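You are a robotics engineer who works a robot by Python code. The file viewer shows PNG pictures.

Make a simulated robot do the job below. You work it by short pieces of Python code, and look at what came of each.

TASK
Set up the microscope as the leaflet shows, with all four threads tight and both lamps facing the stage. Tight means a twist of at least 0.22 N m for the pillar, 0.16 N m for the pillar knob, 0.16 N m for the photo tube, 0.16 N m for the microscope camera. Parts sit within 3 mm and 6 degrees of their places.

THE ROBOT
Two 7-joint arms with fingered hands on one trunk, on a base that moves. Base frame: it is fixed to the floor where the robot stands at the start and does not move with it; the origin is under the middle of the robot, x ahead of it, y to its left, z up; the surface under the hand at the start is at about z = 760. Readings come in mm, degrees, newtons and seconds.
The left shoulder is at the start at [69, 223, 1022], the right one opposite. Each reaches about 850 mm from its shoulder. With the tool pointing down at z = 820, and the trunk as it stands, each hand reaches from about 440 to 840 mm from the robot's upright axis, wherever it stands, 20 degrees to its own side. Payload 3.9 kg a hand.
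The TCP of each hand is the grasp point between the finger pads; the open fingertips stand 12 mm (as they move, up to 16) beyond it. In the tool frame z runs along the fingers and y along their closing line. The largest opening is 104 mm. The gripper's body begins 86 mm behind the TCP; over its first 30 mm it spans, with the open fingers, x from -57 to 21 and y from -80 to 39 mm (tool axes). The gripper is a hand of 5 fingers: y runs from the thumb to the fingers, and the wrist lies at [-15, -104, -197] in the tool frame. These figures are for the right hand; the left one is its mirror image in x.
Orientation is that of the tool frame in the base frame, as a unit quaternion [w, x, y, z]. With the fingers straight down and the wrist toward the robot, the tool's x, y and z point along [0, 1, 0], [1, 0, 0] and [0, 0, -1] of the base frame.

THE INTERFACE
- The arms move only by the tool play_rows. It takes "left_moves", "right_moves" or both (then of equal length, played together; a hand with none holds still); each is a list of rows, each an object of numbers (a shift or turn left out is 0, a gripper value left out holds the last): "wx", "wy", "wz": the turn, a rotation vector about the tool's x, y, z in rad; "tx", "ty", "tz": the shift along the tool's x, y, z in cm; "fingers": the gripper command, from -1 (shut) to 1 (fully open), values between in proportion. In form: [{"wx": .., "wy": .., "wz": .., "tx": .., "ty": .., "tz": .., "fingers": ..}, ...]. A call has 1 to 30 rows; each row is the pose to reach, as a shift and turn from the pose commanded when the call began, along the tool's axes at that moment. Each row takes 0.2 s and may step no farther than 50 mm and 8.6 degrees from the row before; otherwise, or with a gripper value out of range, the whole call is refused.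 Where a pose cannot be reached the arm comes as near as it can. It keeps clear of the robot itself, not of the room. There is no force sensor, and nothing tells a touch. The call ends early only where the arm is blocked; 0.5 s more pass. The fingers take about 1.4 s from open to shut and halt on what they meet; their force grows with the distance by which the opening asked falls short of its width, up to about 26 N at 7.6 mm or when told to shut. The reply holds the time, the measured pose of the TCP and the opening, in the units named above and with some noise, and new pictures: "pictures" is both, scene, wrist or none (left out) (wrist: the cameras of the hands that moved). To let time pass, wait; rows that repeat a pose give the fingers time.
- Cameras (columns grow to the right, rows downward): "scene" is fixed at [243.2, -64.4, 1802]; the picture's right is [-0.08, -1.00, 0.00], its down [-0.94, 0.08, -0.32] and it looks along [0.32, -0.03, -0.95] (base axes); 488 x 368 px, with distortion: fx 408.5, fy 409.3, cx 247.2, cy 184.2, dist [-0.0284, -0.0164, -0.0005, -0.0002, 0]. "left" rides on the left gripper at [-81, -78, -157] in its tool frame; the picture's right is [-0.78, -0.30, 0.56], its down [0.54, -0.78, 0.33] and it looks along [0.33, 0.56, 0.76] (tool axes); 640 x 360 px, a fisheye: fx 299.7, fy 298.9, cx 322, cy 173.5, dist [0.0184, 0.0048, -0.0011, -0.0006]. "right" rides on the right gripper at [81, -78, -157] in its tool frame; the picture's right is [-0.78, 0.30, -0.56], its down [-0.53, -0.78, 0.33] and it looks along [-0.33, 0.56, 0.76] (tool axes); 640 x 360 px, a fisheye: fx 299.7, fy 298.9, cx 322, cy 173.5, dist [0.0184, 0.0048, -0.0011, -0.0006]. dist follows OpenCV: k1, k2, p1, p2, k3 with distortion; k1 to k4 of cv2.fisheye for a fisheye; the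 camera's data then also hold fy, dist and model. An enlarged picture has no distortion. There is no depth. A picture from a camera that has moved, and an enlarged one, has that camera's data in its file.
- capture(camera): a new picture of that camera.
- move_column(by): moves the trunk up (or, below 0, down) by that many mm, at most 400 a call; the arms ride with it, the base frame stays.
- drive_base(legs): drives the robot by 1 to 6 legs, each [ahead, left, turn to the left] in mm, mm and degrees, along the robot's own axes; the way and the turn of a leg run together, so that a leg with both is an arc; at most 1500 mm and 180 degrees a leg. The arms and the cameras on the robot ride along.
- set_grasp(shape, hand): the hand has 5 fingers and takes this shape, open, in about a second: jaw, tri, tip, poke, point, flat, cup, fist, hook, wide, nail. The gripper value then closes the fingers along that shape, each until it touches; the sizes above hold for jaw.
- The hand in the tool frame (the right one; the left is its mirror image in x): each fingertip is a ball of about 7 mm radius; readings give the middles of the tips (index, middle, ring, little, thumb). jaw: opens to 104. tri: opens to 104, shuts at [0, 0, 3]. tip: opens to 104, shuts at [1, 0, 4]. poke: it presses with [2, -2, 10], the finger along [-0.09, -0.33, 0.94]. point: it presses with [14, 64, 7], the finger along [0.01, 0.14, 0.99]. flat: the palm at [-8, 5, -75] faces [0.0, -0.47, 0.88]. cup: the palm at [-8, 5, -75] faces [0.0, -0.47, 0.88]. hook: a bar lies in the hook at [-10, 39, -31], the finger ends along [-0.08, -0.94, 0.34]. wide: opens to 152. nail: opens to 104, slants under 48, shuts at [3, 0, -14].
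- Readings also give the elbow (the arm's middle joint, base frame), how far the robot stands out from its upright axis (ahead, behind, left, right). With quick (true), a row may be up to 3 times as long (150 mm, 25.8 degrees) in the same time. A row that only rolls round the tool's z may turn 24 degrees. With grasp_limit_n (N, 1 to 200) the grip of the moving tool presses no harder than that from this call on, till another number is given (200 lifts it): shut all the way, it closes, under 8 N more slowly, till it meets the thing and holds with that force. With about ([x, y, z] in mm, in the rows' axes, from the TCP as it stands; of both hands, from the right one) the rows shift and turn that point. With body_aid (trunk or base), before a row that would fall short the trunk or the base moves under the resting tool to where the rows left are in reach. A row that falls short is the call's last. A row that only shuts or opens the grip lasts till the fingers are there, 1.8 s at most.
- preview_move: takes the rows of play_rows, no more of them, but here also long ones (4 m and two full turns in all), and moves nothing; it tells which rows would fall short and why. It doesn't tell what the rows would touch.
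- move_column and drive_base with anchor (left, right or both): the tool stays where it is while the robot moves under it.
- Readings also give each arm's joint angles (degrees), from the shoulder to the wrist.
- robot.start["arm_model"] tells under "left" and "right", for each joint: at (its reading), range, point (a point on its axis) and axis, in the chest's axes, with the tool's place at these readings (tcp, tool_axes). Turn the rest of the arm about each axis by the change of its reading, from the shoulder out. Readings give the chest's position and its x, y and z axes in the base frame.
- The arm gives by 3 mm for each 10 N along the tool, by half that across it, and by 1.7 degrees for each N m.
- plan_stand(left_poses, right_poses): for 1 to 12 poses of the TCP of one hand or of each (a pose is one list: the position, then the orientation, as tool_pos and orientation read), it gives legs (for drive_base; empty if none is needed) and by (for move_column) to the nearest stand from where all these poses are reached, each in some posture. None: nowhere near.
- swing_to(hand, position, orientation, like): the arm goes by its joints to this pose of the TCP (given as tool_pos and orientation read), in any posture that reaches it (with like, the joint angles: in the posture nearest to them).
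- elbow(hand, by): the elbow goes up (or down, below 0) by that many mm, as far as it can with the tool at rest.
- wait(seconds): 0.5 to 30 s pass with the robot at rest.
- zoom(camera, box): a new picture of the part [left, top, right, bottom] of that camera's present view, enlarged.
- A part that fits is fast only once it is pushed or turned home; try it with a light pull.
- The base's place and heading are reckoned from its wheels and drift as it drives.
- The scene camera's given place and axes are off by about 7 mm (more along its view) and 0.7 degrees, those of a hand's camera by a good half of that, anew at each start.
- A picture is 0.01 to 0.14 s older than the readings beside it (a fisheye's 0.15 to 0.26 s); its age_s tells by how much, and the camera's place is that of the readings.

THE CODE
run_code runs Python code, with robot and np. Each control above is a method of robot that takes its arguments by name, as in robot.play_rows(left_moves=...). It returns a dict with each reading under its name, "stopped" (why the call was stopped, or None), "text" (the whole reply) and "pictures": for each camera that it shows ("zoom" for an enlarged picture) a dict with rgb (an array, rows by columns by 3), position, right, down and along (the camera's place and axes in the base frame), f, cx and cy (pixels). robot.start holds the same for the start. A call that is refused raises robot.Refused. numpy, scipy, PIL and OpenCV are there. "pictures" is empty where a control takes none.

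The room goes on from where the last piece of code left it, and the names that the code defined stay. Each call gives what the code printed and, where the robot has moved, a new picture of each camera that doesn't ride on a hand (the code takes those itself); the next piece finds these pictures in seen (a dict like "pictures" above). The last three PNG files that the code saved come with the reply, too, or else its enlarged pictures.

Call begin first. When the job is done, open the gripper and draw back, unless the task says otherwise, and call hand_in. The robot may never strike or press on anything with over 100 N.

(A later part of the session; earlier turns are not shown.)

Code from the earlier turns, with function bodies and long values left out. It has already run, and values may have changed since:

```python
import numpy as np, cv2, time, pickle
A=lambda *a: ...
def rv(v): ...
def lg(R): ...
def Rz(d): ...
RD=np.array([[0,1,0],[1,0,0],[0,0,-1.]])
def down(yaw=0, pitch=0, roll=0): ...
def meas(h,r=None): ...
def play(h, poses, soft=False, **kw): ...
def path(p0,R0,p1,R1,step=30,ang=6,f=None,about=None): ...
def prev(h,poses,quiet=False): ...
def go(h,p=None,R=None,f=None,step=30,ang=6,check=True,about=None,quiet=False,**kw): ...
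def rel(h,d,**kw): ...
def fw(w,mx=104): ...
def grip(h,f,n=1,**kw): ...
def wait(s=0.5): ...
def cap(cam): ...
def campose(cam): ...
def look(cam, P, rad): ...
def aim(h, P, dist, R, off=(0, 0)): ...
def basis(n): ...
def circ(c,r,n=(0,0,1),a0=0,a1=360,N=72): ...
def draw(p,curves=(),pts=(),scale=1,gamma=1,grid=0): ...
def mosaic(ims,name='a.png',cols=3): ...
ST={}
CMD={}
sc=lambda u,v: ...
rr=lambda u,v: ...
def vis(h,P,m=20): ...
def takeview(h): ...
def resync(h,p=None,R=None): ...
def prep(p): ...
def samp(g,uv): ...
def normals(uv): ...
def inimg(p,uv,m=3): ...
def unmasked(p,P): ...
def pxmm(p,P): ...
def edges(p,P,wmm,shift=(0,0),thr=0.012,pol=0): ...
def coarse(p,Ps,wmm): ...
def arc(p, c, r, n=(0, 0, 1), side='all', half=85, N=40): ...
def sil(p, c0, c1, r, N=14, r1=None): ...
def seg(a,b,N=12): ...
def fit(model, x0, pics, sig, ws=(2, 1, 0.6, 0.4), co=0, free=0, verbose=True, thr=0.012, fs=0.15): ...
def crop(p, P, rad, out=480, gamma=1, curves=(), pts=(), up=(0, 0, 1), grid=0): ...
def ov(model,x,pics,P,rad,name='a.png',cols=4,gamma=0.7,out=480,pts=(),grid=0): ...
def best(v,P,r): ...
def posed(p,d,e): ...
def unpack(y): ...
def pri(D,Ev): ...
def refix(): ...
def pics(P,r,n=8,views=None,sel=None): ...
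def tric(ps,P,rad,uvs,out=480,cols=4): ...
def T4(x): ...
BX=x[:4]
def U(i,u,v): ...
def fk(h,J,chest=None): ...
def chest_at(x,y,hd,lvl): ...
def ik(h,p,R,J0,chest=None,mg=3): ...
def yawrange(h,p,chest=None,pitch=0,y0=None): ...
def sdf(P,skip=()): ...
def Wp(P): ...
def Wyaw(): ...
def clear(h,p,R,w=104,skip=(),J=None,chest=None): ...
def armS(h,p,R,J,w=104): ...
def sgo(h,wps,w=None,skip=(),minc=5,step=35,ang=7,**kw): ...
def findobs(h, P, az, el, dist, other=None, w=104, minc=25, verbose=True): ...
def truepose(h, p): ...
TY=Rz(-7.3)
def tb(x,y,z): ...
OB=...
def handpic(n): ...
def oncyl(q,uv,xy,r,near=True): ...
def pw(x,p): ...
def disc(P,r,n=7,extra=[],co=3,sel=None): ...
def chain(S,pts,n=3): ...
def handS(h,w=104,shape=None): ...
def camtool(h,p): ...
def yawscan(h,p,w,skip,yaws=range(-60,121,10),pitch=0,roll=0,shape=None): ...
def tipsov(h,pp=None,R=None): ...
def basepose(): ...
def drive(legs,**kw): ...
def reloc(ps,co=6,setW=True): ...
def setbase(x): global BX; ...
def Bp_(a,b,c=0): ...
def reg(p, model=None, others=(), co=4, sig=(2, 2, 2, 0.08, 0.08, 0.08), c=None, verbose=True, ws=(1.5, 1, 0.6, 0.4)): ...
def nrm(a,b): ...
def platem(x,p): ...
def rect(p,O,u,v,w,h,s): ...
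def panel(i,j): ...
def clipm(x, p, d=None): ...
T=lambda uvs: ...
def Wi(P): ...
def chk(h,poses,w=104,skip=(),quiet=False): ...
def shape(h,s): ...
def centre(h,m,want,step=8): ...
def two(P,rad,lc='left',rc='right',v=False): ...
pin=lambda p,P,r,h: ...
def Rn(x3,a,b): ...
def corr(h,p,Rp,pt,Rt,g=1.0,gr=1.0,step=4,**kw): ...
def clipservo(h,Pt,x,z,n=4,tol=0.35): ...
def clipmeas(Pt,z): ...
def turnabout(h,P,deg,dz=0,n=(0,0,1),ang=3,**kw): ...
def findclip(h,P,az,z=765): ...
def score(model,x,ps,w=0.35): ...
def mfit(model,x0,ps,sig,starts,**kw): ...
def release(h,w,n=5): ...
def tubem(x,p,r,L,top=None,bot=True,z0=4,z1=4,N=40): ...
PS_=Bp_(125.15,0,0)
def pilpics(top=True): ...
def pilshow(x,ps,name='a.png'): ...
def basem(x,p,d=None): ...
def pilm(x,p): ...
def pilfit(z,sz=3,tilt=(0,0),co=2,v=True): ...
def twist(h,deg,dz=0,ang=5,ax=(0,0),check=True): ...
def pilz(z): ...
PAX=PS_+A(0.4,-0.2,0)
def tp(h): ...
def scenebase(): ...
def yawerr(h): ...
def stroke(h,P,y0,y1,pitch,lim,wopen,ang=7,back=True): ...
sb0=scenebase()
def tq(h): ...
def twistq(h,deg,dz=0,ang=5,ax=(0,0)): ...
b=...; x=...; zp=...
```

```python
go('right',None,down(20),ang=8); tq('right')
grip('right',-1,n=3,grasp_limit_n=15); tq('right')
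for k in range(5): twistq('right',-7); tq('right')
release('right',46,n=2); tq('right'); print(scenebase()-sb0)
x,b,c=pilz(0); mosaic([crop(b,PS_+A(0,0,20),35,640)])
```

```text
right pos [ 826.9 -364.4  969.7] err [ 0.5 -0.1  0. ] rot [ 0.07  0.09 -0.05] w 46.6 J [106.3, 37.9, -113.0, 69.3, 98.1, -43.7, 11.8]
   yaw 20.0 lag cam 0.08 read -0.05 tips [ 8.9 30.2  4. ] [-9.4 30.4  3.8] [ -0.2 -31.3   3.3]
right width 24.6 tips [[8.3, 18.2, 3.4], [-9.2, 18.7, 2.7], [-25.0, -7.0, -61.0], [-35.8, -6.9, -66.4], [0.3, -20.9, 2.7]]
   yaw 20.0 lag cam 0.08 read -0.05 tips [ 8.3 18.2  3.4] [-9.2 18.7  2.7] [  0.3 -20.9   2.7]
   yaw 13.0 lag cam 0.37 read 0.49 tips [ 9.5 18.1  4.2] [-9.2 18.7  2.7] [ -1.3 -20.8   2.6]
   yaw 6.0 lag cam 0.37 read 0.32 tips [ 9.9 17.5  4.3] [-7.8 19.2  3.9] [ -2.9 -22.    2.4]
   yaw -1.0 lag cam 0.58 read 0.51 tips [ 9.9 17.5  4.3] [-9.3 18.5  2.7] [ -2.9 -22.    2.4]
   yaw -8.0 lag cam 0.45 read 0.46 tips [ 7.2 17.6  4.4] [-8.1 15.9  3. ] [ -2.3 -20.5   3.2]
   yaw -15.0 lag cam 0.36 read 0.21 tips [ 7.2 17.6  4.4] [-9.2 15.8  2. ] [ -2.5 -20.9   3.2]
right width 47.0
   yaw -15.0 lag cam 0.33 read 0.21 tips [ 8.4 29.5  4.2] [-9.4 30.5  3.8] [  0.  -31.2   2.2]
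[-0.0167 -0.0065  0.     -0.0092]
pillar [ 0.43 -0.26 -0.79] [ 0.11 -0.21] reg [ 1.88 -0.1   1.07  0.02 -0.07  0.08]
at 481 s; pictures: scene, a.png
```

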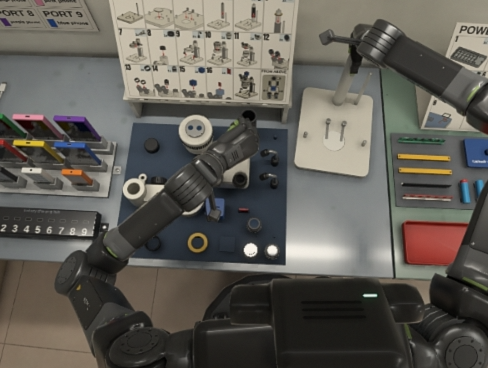

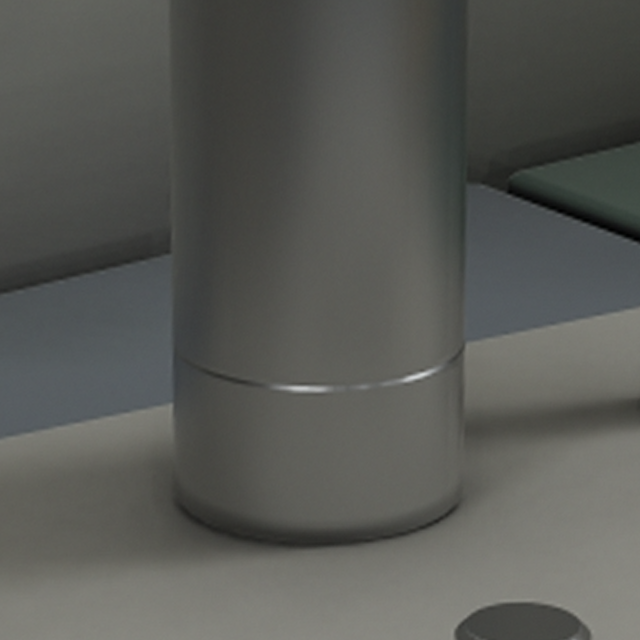

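```python
def yawnow(h):
    p=cap(h); C=CMD[h][1]; return A(np.degrees(lg(camtool(h,p)[1]@C.T))[2],np.degrees(lg(meas(h)[1]@C.T))[2])
def torque(h,deg,lim,wopen,back=True,dz=0):
    grip(h,-1,n=3,grasp_limit_n=lim); y0=yawnow(h); twistq(h,deg,dz,ang=3); a=yawnow(h); t=A(ST['r'][h+'_fingertips']); release(h,wopen,n=2); b=yawnow(h)
    print('== twist',deg,'start',y0.round(2),'loaded',a.round(2),'free',b.round(2),'-> %.2f N m'%((a-b).mean()/1.7),'tips',t[0],t[1],t[4])
    if back: twistq(h,-deg,-dz,ang=8)
    return (a-b).mean()/1.7
go('right',None,down(15),ang=8)
for d in (-15,-25,-12): torque('right',d,200,46)
print(scenebase()-sb0); x,b,c=pilz(0); mosaic([crop(b,PS_+A(0,0,20),35,640)])
```

```text
right pos [ 826.1 -363.4  968.1] err [-0.3  0.9 -1.6] rot [-0.05 -0.25  0.11] w 47.0 J [107.4, 37.4, -114.9, 71.1, 93.1, -43.5, 21.5]
right width 23.3 tips [[10.0, 17.1, 3.9], [-9.9, 18.9, 2.8], [-24.8, -6.6, -61.0], [-36.5, -6.9, -67.7], [0.2, -21.2, 3.5]]
right width 45.9
== twist -15 start [0.1  0.11] loaded [0.41 0.32] free [-0.02 -0.  ] -> 0.22 N m tips [12.  14.6  4.2] [-9.  18.8  3.7] [ -4.7 -20.    1.5]
right width 20.8 tips [[10.2, 17.5, 4.2], [-8.9, 18.2, 3.3], [-23.9, -7.3, -63.5], [-36.2, -7.4, -69.5], [0.0, -20.4, 2.7]]
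right width 46.0
== twist -25 start [-0.19 -0.21] loaded [0.66 0.76] free [0.13 0.02] -> 0.37 N m tips [12.1 16.3  4.2] [-9.3 17.6  3.2] [ -5.5 -19.2   1.4]
right width 21.5 tips [[10.0, 17.3, 3.9], [-7.9, 17.8, 4.1], [-24.9, -5.5, -63.1], [-35.7, -7.1, -68.6], [1.7, -21.5, 1.8]]
right width 46.8
== twist -12 start [-0.28 -0.3 ] loaded [0.3  0.24] free [-0.04 -0.  ] -> 0.17 N m tips [ 9.3 16.   3.9] [-7.9 18.   3.8] [ -4.1 -21.1   1.5]
[-0.0155 -0.0006  0.     -0.0102]
pillar [ 0.5  -0.23 -0.65] [ 0.24 -0.27] reg [ 2.02 -0.15  0.94  0.02 -0.06  0.08]
at 503 s; pictures: scene, a.png
```

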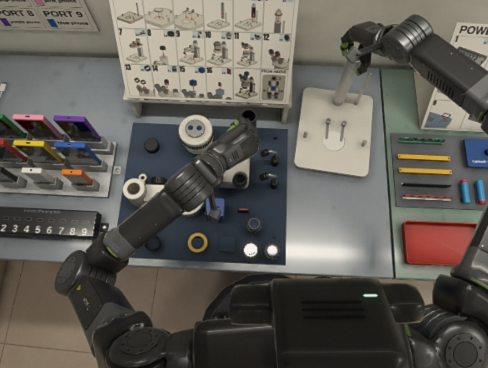

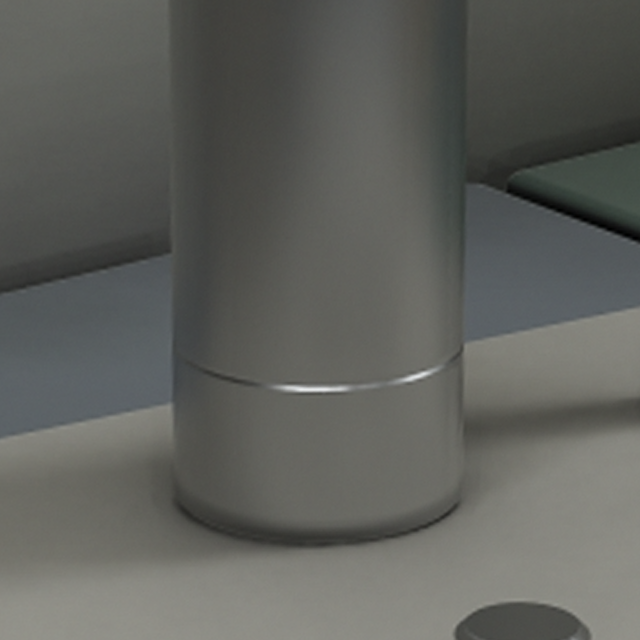

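```python
torque('right',-40,200,46,back=False)
rel('right',(0,0,55)); OB['pillar']=('cyl',*Wi(PAX)[:2],16,998)
print(scenebase()-sb0)
Psl=A(741.7,-102.8,885.3)
for pt in (0,10,20): yawscan('right',Psl+A(0,0,-8),56,('sleeve',),yaws=range(-40,110,10),pitch=pt)
```

```text
right width 23.0 tips [[8.8, 17.0, 4.5], [-9.7, 18.1, 3.9], [-24.8, -6.4, -62.5], [-36.6, -7.0, -68.6], [0.4, -20.3, 3.1]]
right width 46.7
== twist -40 start [-0.13 -0.05] loaded [0.34 0.35] free [-0.02  0.09] -> 0.18 N m tips [12.  17.9  4.4] [-9.3 14.7  2.4] [ -3.5 -19.7   2.1]
right pos [ 824.9 -364.4 1023.4] err [-1.5 -0.1 -1.3] rot [-0.25  0.39  0.09] w 46.7 J [116.4, 28.7, -119.3, 71.9, 79.7, -65.6, 71.6]
[-0.0135 -0.0096  0.     -0.0093]
[(-40, 1.2, 'ledge'), (-30, -0.1, 'ledge'), (-20, -0.4, 'ledge'), (-10, 0.0, 'ledge'), (0, -0.0, 'ledge'), (10, -0.1, 'ledge'), (20, 0.6, 'ledge'), (30, 2.3, 'ledge'), (40, 5.1, 'ledge'), (50, 9.0, 'ledge'), (60, 13.9, 'ledge'), (70, 18.7, 'leaflet'), (80, 21.2, 'leaflet'), (90, 24.8, 'leaflet'), (100, 25.7, 'ledge')]
[(-40, 4.7, 'ledge'), (-30, 3.6, 'ledge'), (-20, 3.4, 'ledge'), (-10, 3.9, 'ledge'), (0, 3.6, 'ledge'), (10, 3.4, 'ledge'), (20, 4.0, 'ledge'), (30, 5.5, 'ledge'), (40, 8.0, 'ledge'), (50, 11.5, 'ledge'), (60, 15.8, 'ledge'), (70, 20.9, 'ledge'), (80, 23.1, 'leaflet'), (90, 25.4, 'leaflet'), (100, 24.6, 'ledge')]
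[(-40, 9.7, 'ledge'), (-30, 8.9, 'ledge'), (-20, 8.8, 'ledge'), (-10, 9.2, 'ledge'), (0, 8.9, 'ledge'), (10, 8.8, 'ledge'), (20, 9.2, 'ledge'), (30, 10.3, 'ledge'), (40, 12.2, 'ledge'), (50, 15.0, 'ledge'), (60, 18.8, 'ledge'), (70, 23.3, 'ledge'), (80, 24.2, 'leaflet'), (90, 24.6, 'leaflet'), (100, 17.9, 'leaflet')]
at 512 s; pictures: scene, 1000_zoom.png
```

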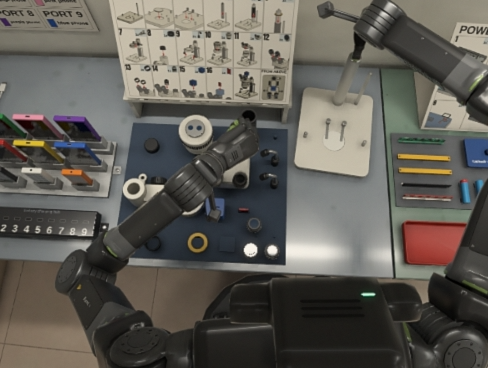

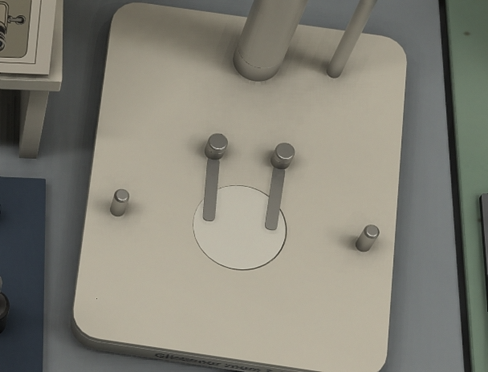

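```python
go('right',PAX+A(0,0,243),down(15),ang=8); go('right',PAX+A(0,0,188.5),down(15),step=15)
ims=[]
def topshot(): 
    p=look('left',PAX+A(0,0,203),22); ims.append(crop(p,PAX+A(0,0,203),22,600)); p=look('left',PAX+A(0,0,12),22); ims.append(crop(p,PAX+A(0,0,12),22,600))
topshot()
for d in (-24,-24): torque('right',d,200,46); topshot()
mosaic(ims[0::2]+ims[1::2],cols=3)
```

```text
right pos [ 827.4 -364.6 1022.2] err [ 1.  -0.3 -1.8] rot [-0.12 -0.34 -0.05] w 46.7 J [110.4, 37.7, -109.8, 69.8, 94.5, -50.8, 18.7]
right pos [ 826.7 -364.   968.8] err [ 0.3  0.3 -0.7] rot [-0.04  0.32  0.11] w 46.7 J [105.5, 37.7, -111.6, 70.7, 91.5, -45.5, 21.1]
right width 24.5 tips [[9.5, 17.6, 3.8], [-9.1, 18.5, 3.6], [-25.1, -3.3, -66.2], [-37.1, -5.9, -69.9], [0.5, -20.8, 2.2]]
right width 46.5
== twist -24 start [0.14 0.11] loaded [1.22 1.3 ] free [-0.03 -0.01] -> 0.75 N m tips [ 8.9 14.3  3.1] [-8.3 20.5  3.8] [ -6.9 -19.6   2. ]
right width 21.8 tips [[9.0, 17.9, 3.5], [-9.8, 17.3, 4.3], [-25.3, -5.8, -65.4], [-36.1, -6.2, -70.4], [-0.5, -20.2, 2.9]]
right width 46.1
== twist -24 start [-0.19 -0.21] loaded [0.84 0.81] free [0.28 0.4 ] -> 0.29 N m tips [ 8.2 17.   2.6] [-9.8 17.3  4.3] [ -5.  -20.4   2.2]
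at 531 s; pictures: scene, a.png
```

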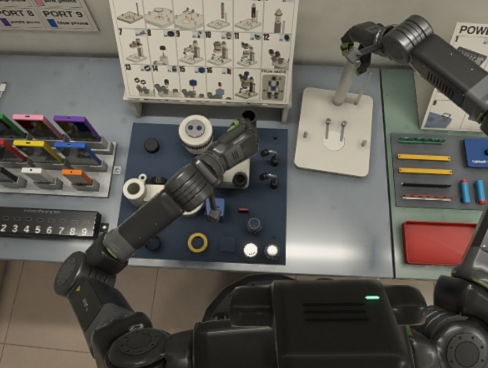

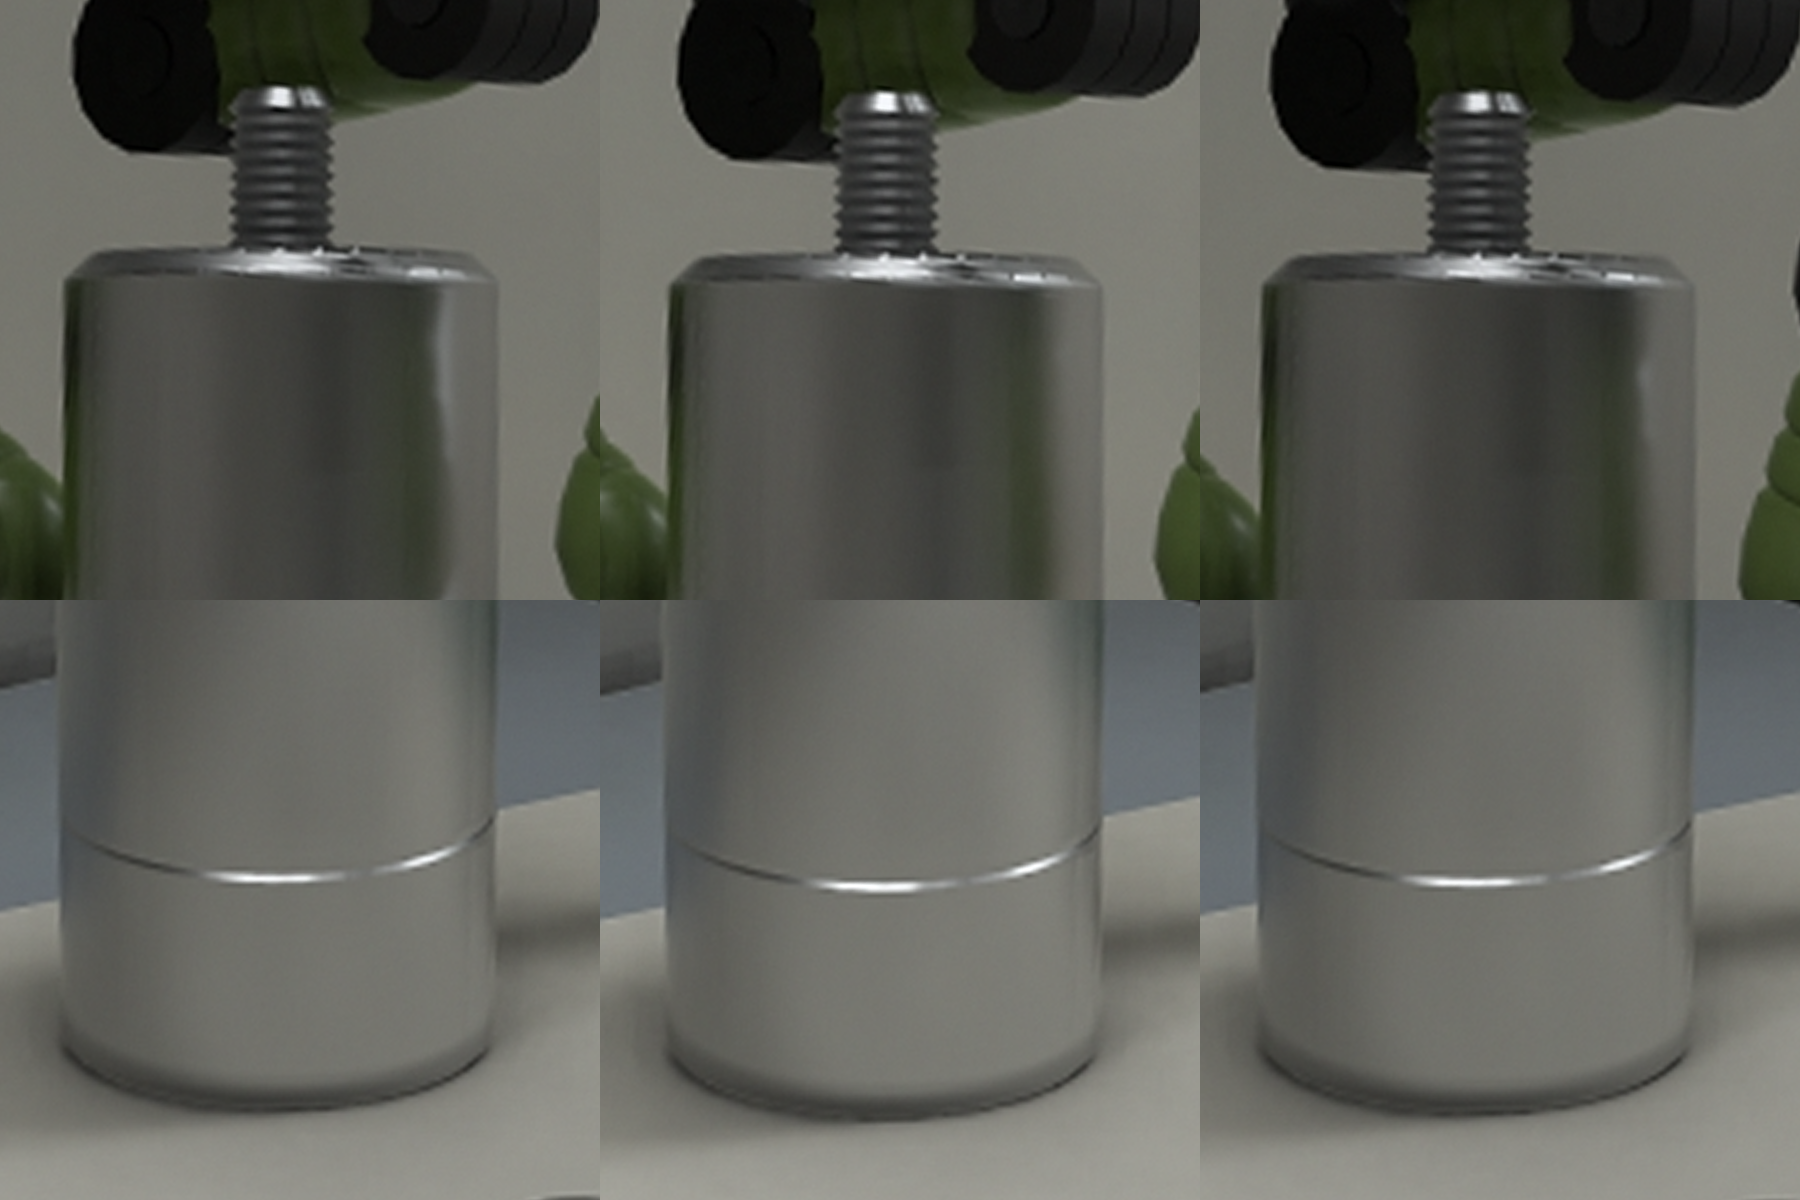

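```python
rel('right',(0,0,60))
sgo('left',[(CMD['left'][0]+A(-40,60,40),None),((560,130,1000),down(-50,30))],minc=20)
R=down(68,0,8); Pg=Psl+A(0,0,-2.5)
sgo('right',[((740,-300,1040),down(40)),(Pg+A(-25,0,130),R)],w=56); grip('right',fw(55))
sgo('right',[(Pg+A(0,0,25),R)],skip=('sleeve',),minc=8); wait(0.5)
def slvm(x,p,L=120.3): 
    n=nrm(x[3],x[4]); return tubem(x,p,20.6,L,20.1)+[arc(p,A(x[:3])+n*L,16.3,n,'all')]
def findpart(h,model,x0,P,rad,sig,ref,co=4,thr=0.008,show_=True):
    wait(0.5); p=look(h,P,rad); dz=(meas(h)[0][2]-camtool(h,p)[0][2])/2; p['o']=p['o']+A(0,0,dz)
    x=fit(model,x0,[p],sig,co=co,thr=thr); ct,cR=camtool(h,p); m=cR.T@(x[:3]+A(ref)-ct); print('in tool',m.round(1),'tips',[ST['r'][h+'_fingertips'][i] for i in (0,1,4)])
    if show_: ov(lambda x,p:model(x,p)+tipsov(h,ct,cR)(x,p),x,[p],P,rad,out=640,gamma=0.6)
    return x,m
x,m=findpart('right',slvm,[741.7,-102.8,765,0,0],Psl+A(0,0,-15),70,[3,3,0.3,0,0],(0,0,120.3))
```

```text
right pos [ 826.1 -365.9 1028.8] err [-0.3 -1.6 -0.7] rot [0.14 0.18 0.11] w 46.1 J [109.9, 37.7, -108.8, 69.1, 94.9, -51.8, 18.0]
clearance (106.0, 'phones', 76, 0, 11) other arm 254
left pos [ 560.4  129.  1000.4] err [ 0.4 -1.   0.4] rot [ 0.16 -0.01 -0.02] w 23.7 J [25.6, 98.2, -36.3, 125.8, 151.3, -19.0, -69.1]
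clearance (24.4, 'pillar', 10, 0, 10) other arm 216
right pos [ 715.5 -101.1 1011.5] err [-1.2  1.7 -1.3] rot [ 0.18 -0.09  0.02] w 46.1 J [101.2, 18.7, -95.8, 69.3, 118.5, -56.9, -20.8]
right width 53.8 tips [[7.8, 34.9, 3.6], [-7.4, 33.7, 4.8], [-25.6, -7.6, -54.4], [-37.1, -7.8, -61.5], [0.4, -34.8, 2.8]]
clearance (25.2, 'leaflet', 36, 3, 4) other arm 221
right pos [ 741.7 -101.9  907.8] err [0.  0.9 0. ] rot [ 0.02  0.29 -0.07] w 54.1 J [90.1, 14.7, -96.6, 59.7, 116.6, -52.1, -30.2]
fit [ 741.37 -103.35  765.09    0.      0.  ] med [0.19] n [127] 
in tool [-5.  -0.5 22.1] tips [[7.8, 34.9, 3.6], [-7.4, 33.7, 4.8], [0.4, -34.8, 2.8]]
at 541 s; pictures: scene, a.png
```

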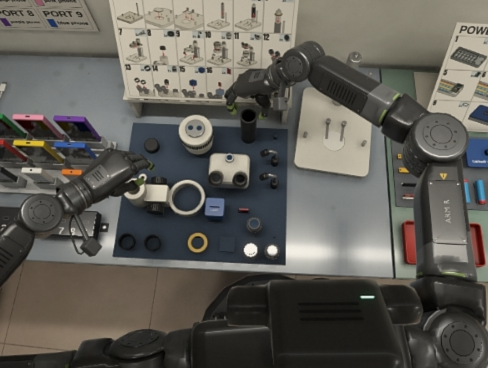

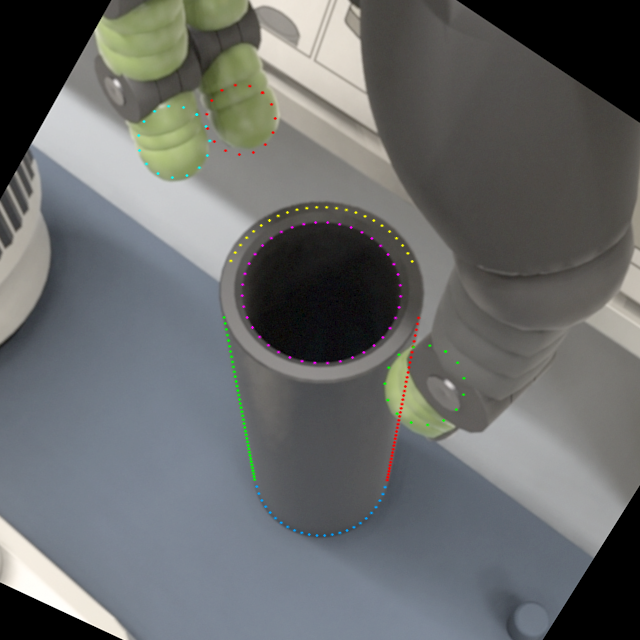

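```python
centre('right',m,(0.7,0.3,-2.5)); a=look('right',Psl,50)
grip('right',-1,n=3,grasp_limit_n=10); b=look('right',Psl,50)
c,C=CMD['right']; go('right',c+A(0,0,15),step=5); del OB['sleeve']
R=Rz(-30)@C
sgo('right',[(c+A(-15,0,100),None),(c+A(-20,-20,250),None),((760,-300,1135),R),(PAX+A(0,0,355),R)],minc=10,step=25)
ST['hid']=('cpR','cpL','stud')
Ptop=PAX+A(0,0,205)
o=findobs('left',Ptop+A(0,0,0),-48,10,480,other=[CMD['right'],(PAX+A(0,0,130),R)],minc=40)
sgo('left',[(o[0]+A(-20,30,20),o[1]),o],minc=25); wait(0.5)
pl=look('left',Ptop+A(0,0,65),100); pr=look('right',Ptop+A(0,0,50),90)
mosaic([crop(a,Psl,50),crop(b,Psl,50),draw(crop(pl,Ptop+A(0,0,65),100),gamma=.7),draw(crop(pr,Ptop+A(0,0,50),90),gamma=.7)],cols=4); mosaic([cap('left')],'b.png')
```

```text
right pos [ 743.4 -105.1  882.3] err [-0.1 -0.7 -0.4] rot [-0.01  0.18 -0.07] w 54.1 J [87.2, 14.3, -96.1, 57.8, 115.8, -51.1, -32.4]
right width 35.6 tips [[9.9, 26.0, 3.8], [-7.0, 22.8, 3.8], [-25.5, -6.7, -62.6], [-36.8, -7.1, -67.0], [-0.5, -24.4, 2.3]]
right pos [ 744.2 -103.3  896.2] err [ 0.7  1.1 -1.5] rot [-0.01  0.18 -0.07] w 35.0 J [88.5, 14.5, -95.6, 58.5, 115.6, -52.3, -31.3]
clearance (32.2, 'leaflet', 36, 0, 23) other arm 229
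right pos [ 825.9 -364.4 1132.8] err [-0.5 -0.1 -3.2] rot [-0.09  0.21  0.17] w 35.2 J [108.8, 28.6, -91.3, 37.3, 117.1, -75.7, -25.9]
obs [677. -71. 992.] ((91.4, 'phones', 66), 231, array([ 44.,  40., -41., 115.,  56., -43.,  -1.]), (50, -90)) 60
clearance (91.2, 'phones', 66, 7, 8) other arm 303
left pos [675.3 -72.1 992.3] err [-1.6 -1.   0.3] rot [-0.15  0.17 -0.  ] w 23.7 J [43.5, 41.0, -41.4, 115.7, 55.7, -41.6, -0.4]
at 553 s; pictures: scene, a.png, b.png
```

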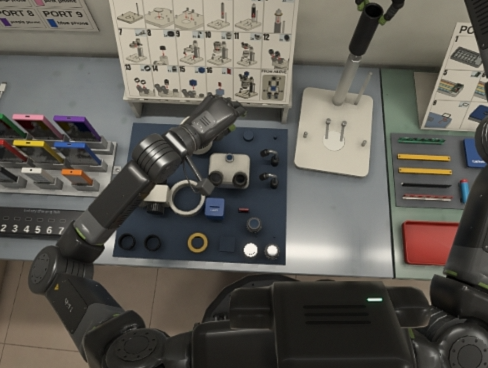

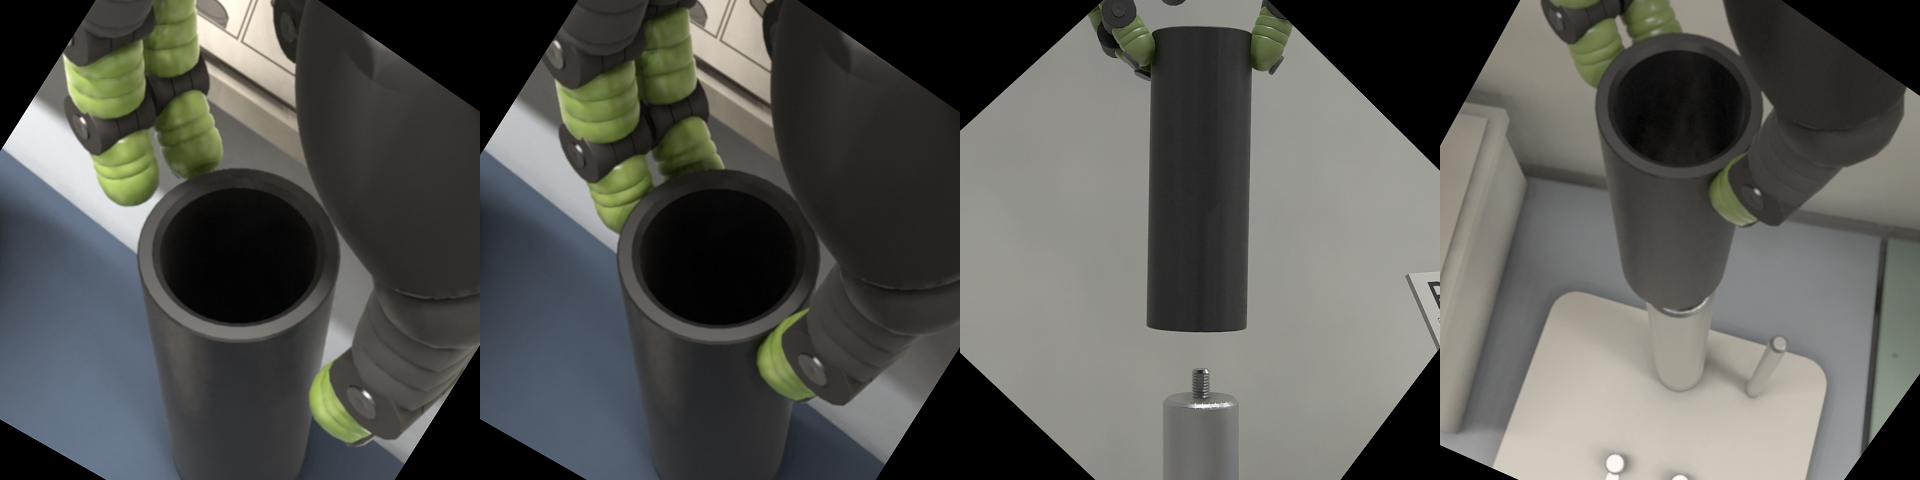

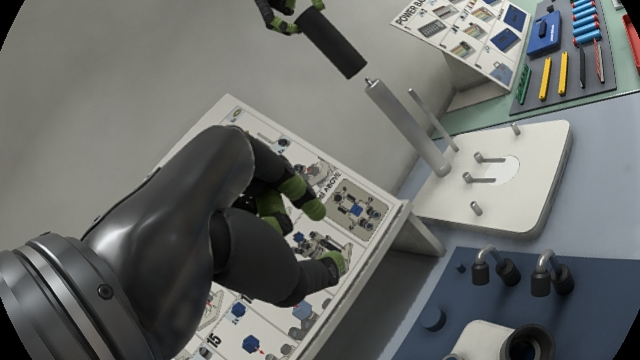

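```python
def regm(ps,model,others=(),c=None,sig=(2,2,2,.08,.08,.08),co=4,verbose=False,ws=(1.5,1,.6,.4)):
    c=BX[:3] if c is None else A(c)
    def m(x,q):
        R=rv(np.radians(x[3:])); qq=dict(q); qq['o']=R.T@(q['o']-c-x[:3])+c
        return [(P-c)@R.T+c+x[:3] for P in model(qq)]
    x=fit(m,np.zeros(6),ps[:1],sig,ws=ws[:2],co=co,verbose=False)
    def m2(y,q): return m(y+x,q)
    x=x+fit(m2,np.zeros(6),ps,sig,ws=ws,verbose=verbose); R=rv(np.radians(x[3:]))
    for q in tuple(ps)+tuple(others): q['o']=R.T@(q['o']-c-x[:3])+c; q['R']=R.T@q['R']
    return x
PAX=PS_+A(0.3,-0.1,0)
def wm_pillar(z0=4,z1=200,top=True):
    def f(q):
        cs=basem(BX,q)+sil(q,PAX+A(0,0,z0),PAX+A(0,0,z1),16,50)
        if top and q['cam']=='left': cs+=sil(q,PAX+A(0,0,206),PAX+A(0,0,215),3.7,6)+[arc(q,PAX+A(0,0,205),14.2,side='far',half=70,N=20)]
        return cs
    return f
def shots(P,rad,wm,P2=None,rad2=60,cams=('left','right'),v=False):
    wait(0.5); out=[]
    for c in cams:
        a=look(c,Bp_(40,0),125); b=look(c,P,rad); ex=[look(c,P2,rad2)] if P2 is not None else []
        regm([a,b]+ex,wm,verbose=v); ST['reg_'+c]=a; out+=[b]+ex
    return out
SL=125.
def slvm(x,p,L=None,r=21.0):
    L=L or SL; n=nrm(x[3],x[4]); c=A(x[:3]); cs=sil(p,c+n*3,c+n*(L-14),r,40)+[arc(p,c,r-0.1,n,'near',75,24)]
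    above=(p['o']-c-n*L)@n>0
    cs.append(arc(p,c+n*L,r-0.1,n,'far' if above else 'near',70,24)); return cs
ps=shots(Ptop+A(0,0,60),100,wm_pillar(),v=True)
x=fit(lambda x,p:slvm(x[:5],p,x[5],x[6]),[*(Ptop+A(0,0,28)),0,0,124,21],ps,[3,3,3,2,2,3,.5],co=4,ws=(3,2,1,.6,.4)); SL=x[5]; x=x[:5]; print(x[:3]-Ptop)
ov(lambda x,p:slvm(x,p)+wm_pillar()(p),x,ps,Ptop+A(0,0,55),110,out=800)
```

```text
fit [-0.13  0.17  0.22  0.06 -0.01  0.04] med [0.09, 0.1] n [275, 77] 
fit [-0.01  0.02 -0.03  0.    0.01  0.  ] med [0.11, 0.12] n [278, 232] 
fit [ 826.81 -361.9  1015.77   -0.31   -1.05  121.67   20.9 ] med [0.03, 0.05] n [128, 100] 
[ 0.3915  2.4176 29.7686]
at 553 s; pictures: scene, a.png
```

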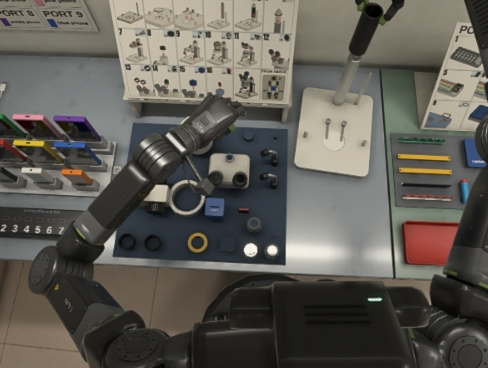

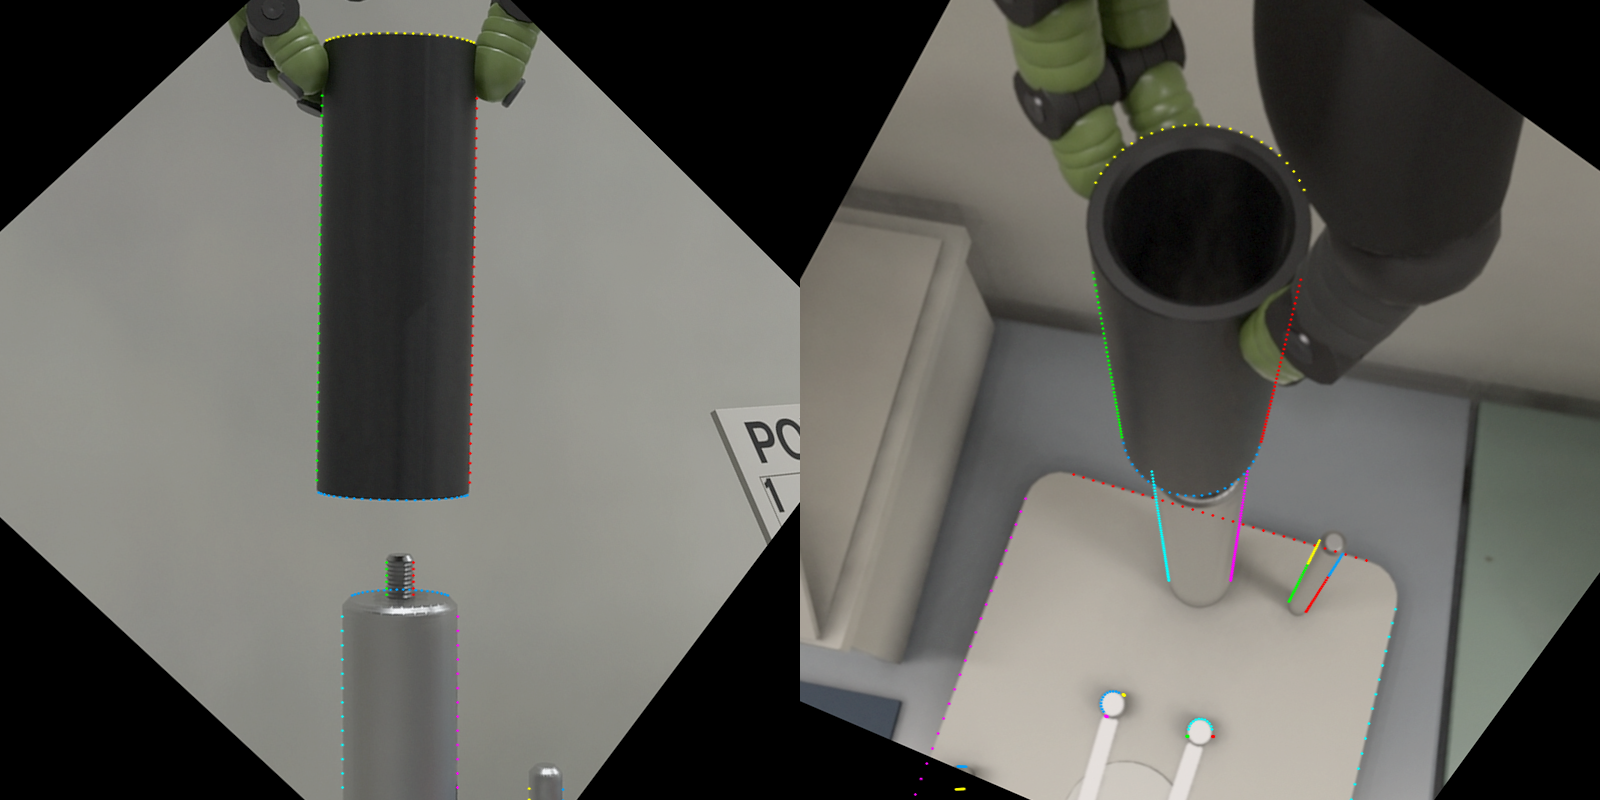

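```python
def slvfit(z,zc=None):
    ps=shots(PAX+A(0,0,z+60),100,wm_pillar(4,max(20,min(200,z-2)),top=z>220))
    x=fit(lambda x,p:slvm(x,p,121.7,20.9),[*(PAX+A(0,0,z)),0,0],ps,[3,3,3,2,2],co=3,ws=(2,1,.6,.4)); print('offset',(x[:3]-PAX).round(2)); return x,ps
for k in range(3):
    corr('right',x[:3],Rn(0,*x[3:]),PAX+A(0,0,209),np.eye(3),step=8); x,ps=slvfit(209)
    if np.linalg.norm((x[:3]-PAX)[:2])<0.7 and abs(x[3:]).max()<0.4: break
rel('right',(0,0,-16),step=2); x,ps=slvfit(193); ims=[draw(crop(ps[0],PAX+A(0,0,250),100),slvm(x,ps[0],121.7,20.9))]
if x[2]-PAX[2]<195:
    rel('right',(0,0,-50),step=6); x,ps=slvfit(143); ims.append(draw(crop(ps[0],PAX+A(0,0,220),100),slvm(x,ps[0],121.7,20.9)))
    if x[2]-PAX[2]<146:
        rel('right',(0,0,-70),step=8); x,ps=slvfit(73); ims.append(crop(look('left',PAX+A(0,0,220),70),PAX+A(0,0,220),70))
mosaic(ims)
```

```text
right pos [ 826.4 -363.4 1108.5] err [-0.2  1.  -1.8] rot [-0.07  0.14  0.12] w 33.9 J [106.2, 30.3, -91.5, 41.9, 115.3, -72.6, -24.4]
fit [ 825.41 -361.29  990.53    0.     -0.15] med [0.04, 0.07] n [127, 107] 
offset [ -0.91   2.92 209.53]
right pos [ 827.5 -367.2 1107.3] err [ 0.  -0.2 -2.4] rot [0.08 0.14 0.12] w 33.9 J [106.0, 30.0, -91.3, 40.9, 115.4, -72.8, -25.1]
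fit [ 827.17 -363.77  989.52   -0.08   -0.1 ] med [0.04, 0.06] n [128, 110] 
offset [  0.85   0.44 208.52]
right pos [ 826.5 -367.3 1107.5] err [-0.3 -0.  -2.7] rot [0.18 0.06 0.12] w 33.9 J [106.1, 30.2, -91.2, 41.2, 115.3, -72.9, -24.9]
fit [ 826.5  -364.98  991.04   -0.13   -0.08] med [0.04, 0.06] n [128, 111] 
offset [  0.18  -0.77 210.04]
right pos [ 826.3 -368.2 1092.7] err [-0.5 -0.9 -1.5] rot [0.18 0.06 0.12] w 34.4 J [104.6, 31.3, -91.0, 43.2, 114.7, -71.2, -24.6]
fit [ 826.04 -364.55  975.06    0.04   -0.46] med [0.03, 0.05] n [128, 106] 
offset [ -0.28  -0.34 194.06]
right pos [ 827.9 -367.1 1042.3] err [ 1.1  0.2 -1.9] rot [0.18 0.06 0.12] w 34.1 J [101.5, 33.2, -95.4, 47.2, 117.4, -64.7, -25.4]
fit [ 826.16 -364.07  925.16    0.39   -0.72] med [0.04, 0.09] n [128, 115] 
offset [ -0.16   0.14 144.16]
right pos [ 826.7 -367.7  972.5] err [-0.1 -0.4 -1.7] rot [0.18 0.06 0.12] w 34.1 J [94.1, 34.4, -94.0, 49.6, 115.2, -58.5, -26.8]
fit [ 826.24 -364.8   854.97    0.05   -0.09] med [0.03, 0.07] n [112, 104] 
offset [-0.08 -0.59 73.97]
at 566 s; pictures: scene, a.png
```

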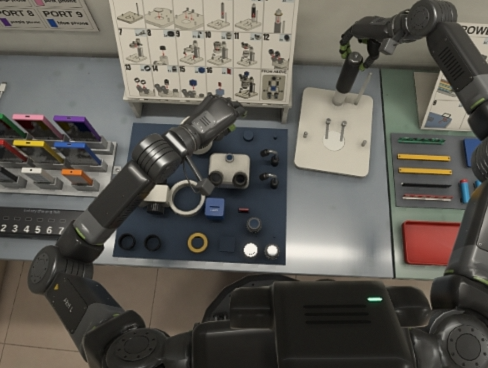

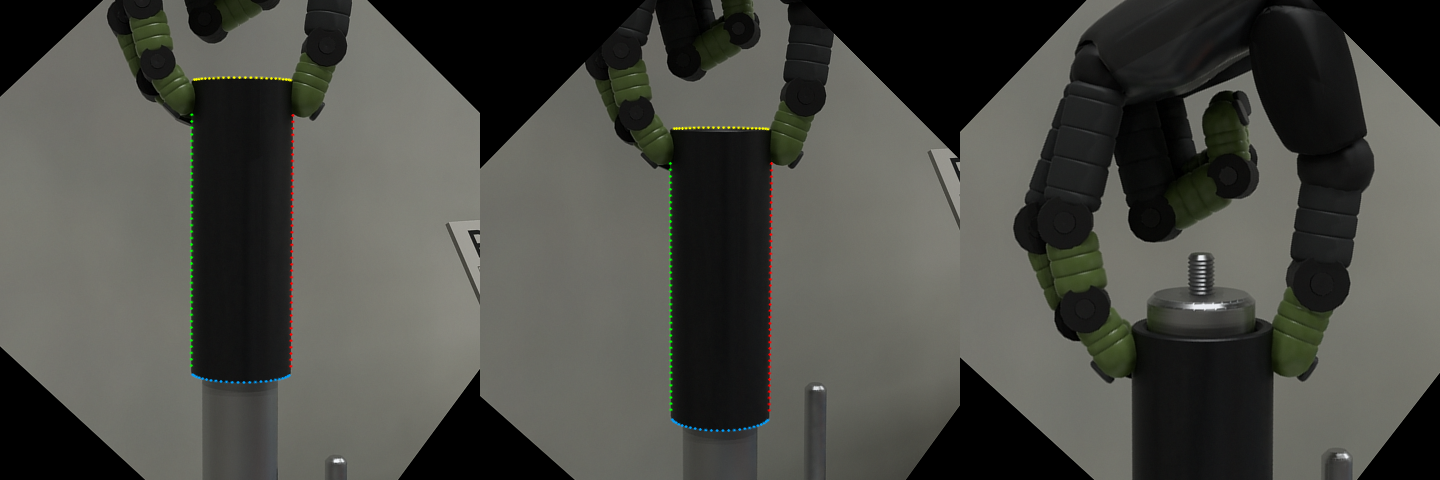

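```python
c,C=CMD['right']; print(chk('right',path(c,C,c+A(0,0,-42),C),50,('pillar',)))
rel('right',(0,0,-42),step=4); wait(0.5); a=look('left',PAX+A(0,0,180),80)
release('right',52,n=8); wait(0.5); b=look('left',PAX+A(0,0,110),125)
rel('right',(0,0,100),step=15); x,ps=slvfit(0.5)
mosaic([crop(a,PAX+A(0,0,180),80,640),crop(b,PAX+A(0,0,110),125,640),draw(crop(ps[0],PAX+A(0,0,60),100,640),slvm(x,ps[0],121.7,20.9))])
```

```text
clearance (17.3, 'rod', 41, 1, 2) other arm 260
(17.3, 'rod', 41, 1, 2)
right pos [ 827.9 -366.9  929.5] err [ 1.1  0.4 -2.7] rot [0.18 0.06 0.12] w 34.2 J [89.4, 34.0, -92.7, 48.6, 114.4, -55.3, -28.9]
right width 50.8
right pos [ 827.7 -367.4 1032.5] err [ 0.9 -0.1  0.3] rot [0.18 0.06 0.12] w 50.8 J [99.1, 33.6, -92.1, 47.8, 114.4, -64.7, -25.0]
fit [ 826.6  -364.41  781.19    0.09   -0.06] med [0.03, 0.05] n [110, 113] 
offset [ 0.28 -0.2   0.19]
at 575 s; pictures: scene, a.png
```

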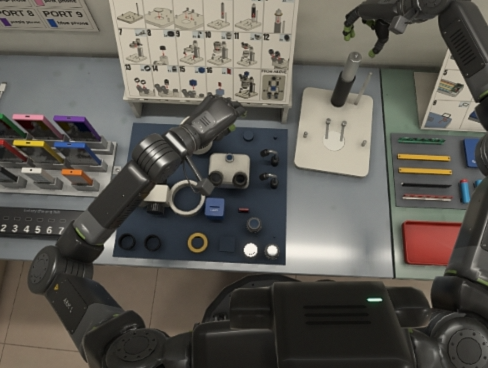

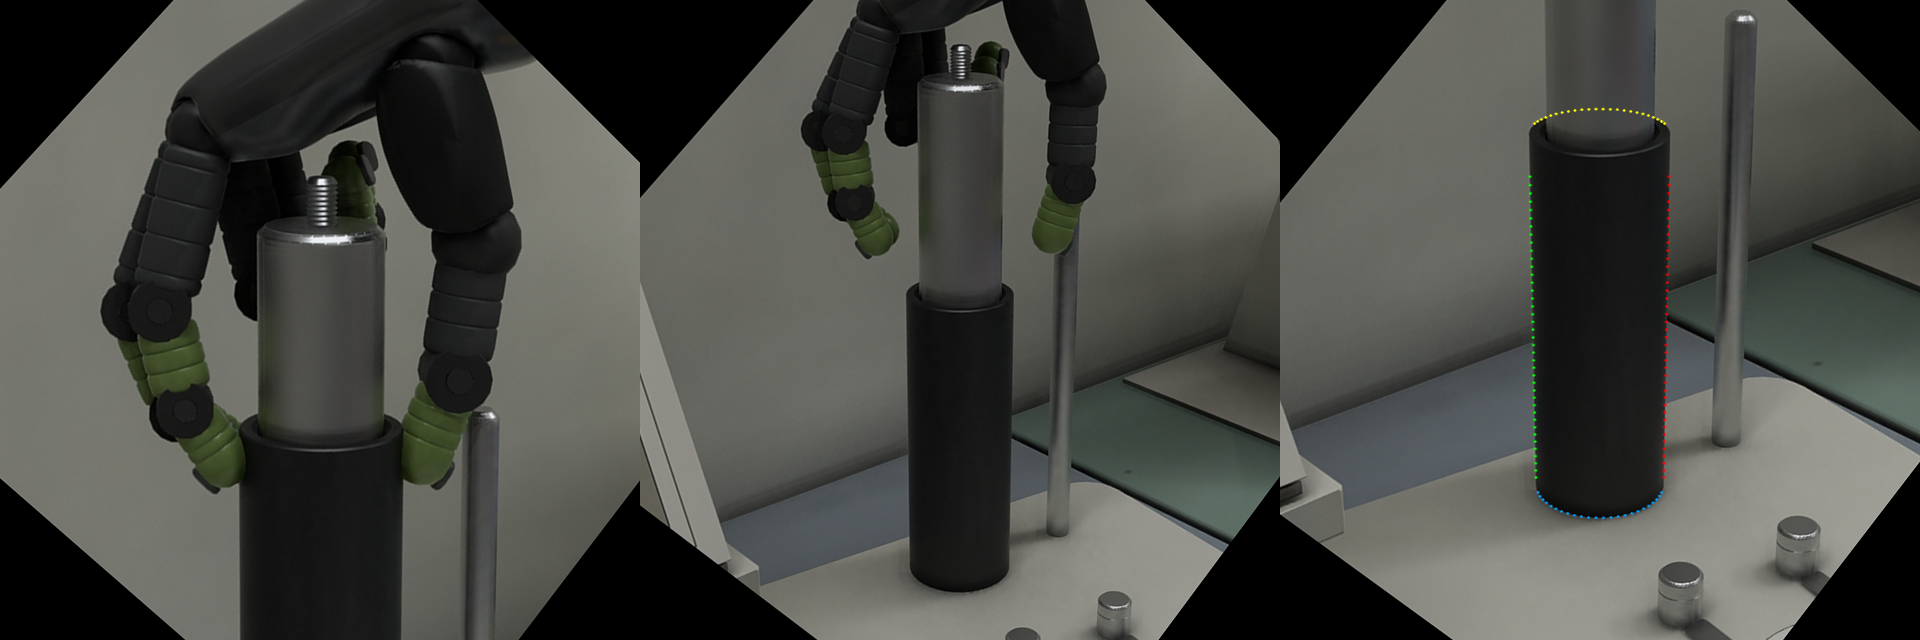

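```python
OB['sleeve']=('cyl',*Wi(PAX)[:2],21,903)
OB['riser']=('box',A(445,-25.4,768),TY,A(19,19,5))
Pw=Wp(A(454.5,49,774.3))
yawscan('right',Pw+A(0,0,3.5),62,('washer','table','mat'),yaws=range(0,130,10))
sgo('left',[(CMD['left'][0]+A(-30,40,30),None),((640,300,1020),down(-70,20))],minc=20)
sgo('right',[((700,-300,1050),down(50)),((540,-60,940),down(70))]); grip('right',fw(63))
for yaw in (50,70,90):
    c,C=CMD['right']; R=down(yaw); ps=path(c,C,Pw+A(0,0,90),R)+path(Pw+A(0,0,90),R,Pw+A(0,0,3.5),R); print(yaw,prev('right',ps),chk('right',ps,62,('washer','mat','table')))
```

```text
[(0, 8.6, 'cam'), (10, 12.6, 'carrier'), (20, 7.4, 'carrier'), (30, 7.5, 'carrier'), (40, 11.4, 'cam'), (50, 13.8, 'cam'), (60, 13.6, 'riser'), (70, 11.5, 'riser'), (80, 10.6, 'riser'), (90, 10.9, 'riser'), (100, 12.3, 'riser'), (110, 14.8, 'riser'), (120, 18.6, 'riser')]
clearance (83.0, 'phones', 40, 10, 12) other arm 309
left pos [ 639.6  299.5 1020.5] err [-0.4 -0.5  0.5] rot [ 0.04 -0.2   0.03] w 23.7 J [52.0, 64.3, -24.4, 67.5, 119.1, -92.5, -70.3]
clearance (26.8, 'pillar', 10, 0, 14) other arm 295
right pos [538.  -59.7 938. ] err [-2.   0.3 -2. ] rot [-0.13 -0.09 -0.28] w 50.8 J [98.9, 22.7, -103.4, 114.2, 72.5, -44.0, 30.8]
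right width 62.5 tips [[9.5, 37.9, 3.8], [-8.2, 38.2, 4.4], [-24.9, -6.1, -56.1], [-35.9, -7.9, -62.0], [0.0, -39.3, 3.3]]
clearance (13.8, 'cam', 36, 8, 9) other arm 261
50 True (13.8, 'cam', 36, 8, 9)
clearance (11.5, 'riser', 40, 8, 9) other arm 258
70 True (11.5, 'riser', 40, 8, 9)
clearance (10.9, 'riser', 40, 8, 9) other arm 247
90 True (10.9, 'riser', 40, 8, 9)
at 583 s; pictures: scene
```

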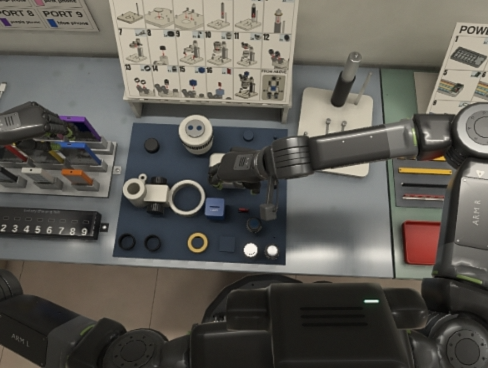

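```python
R=down(83)
sgo('right',[(Pw+A(0,0,90),R),(Pw+A(0,0,18),R)],skip=('washer',),minc=6)
def washm(x,p):
    n=nrm(x[3],x[4]); c=A(x[:3]); return [arc(p,c+n*2.2,25,n,'far',85),arc(p,c,25,n,'near',70),arc(p,c+n*2.0,16.45,n,'near',75),arc(p,c,16.45,n,'far',60)]
x,m=findpart('right',washm,[Pw[0],Pw[1],772.7,0,0],Pw,50,[3,3,0.2,0,0],(0,0,1.4))
centre('right',m,(1.0,0,3.6))
x,m=findpart('right',washm,[Pw[0],Pw[1],772.7,0,0],Pw,50,[3,3,0.2,0,0],(0,0,1.4))
```

```text
clearance (16.3, 'mat', 0, 7, 8) other arm 250
right pos [454.2  50.7 788.6] err [ 0.3  0.4 -3.7] rot [-0.22  0.13 -0.11] w 62.5 J [79.9, 0.6, -111.9, 99.9, 51.8, -38.1, 35.0]
fit [452.62  47.77 772.56   0.     0.  ] med [0.07] n [160] 
in tool [-0.1 -1.3 15.4] tips [[9.5, 37.9, 3.8], [-8.2, 38.2, 4.4], [-0.3, -40.4, 3.2]]
right pos [454.7  48.5 779.2] err [-0.2 -0.4 -1.3] rot [-0.11  0.12 -0.22] w 62.5 J [78.6, 0.9, -112.5, 99.0, 50.7, -37.4, 34.8]
fit [453.    49.   772.59   0.     0.  ] med [0.05] n [160] 
in tool [0.8 0.7 4.8] tips [[9.5, 37.9, 3.8], [-8.2, 38.2, 4.4], [-0.3, -40.4, 3.2]]
at 587 s; pictures: scene, a.png
```

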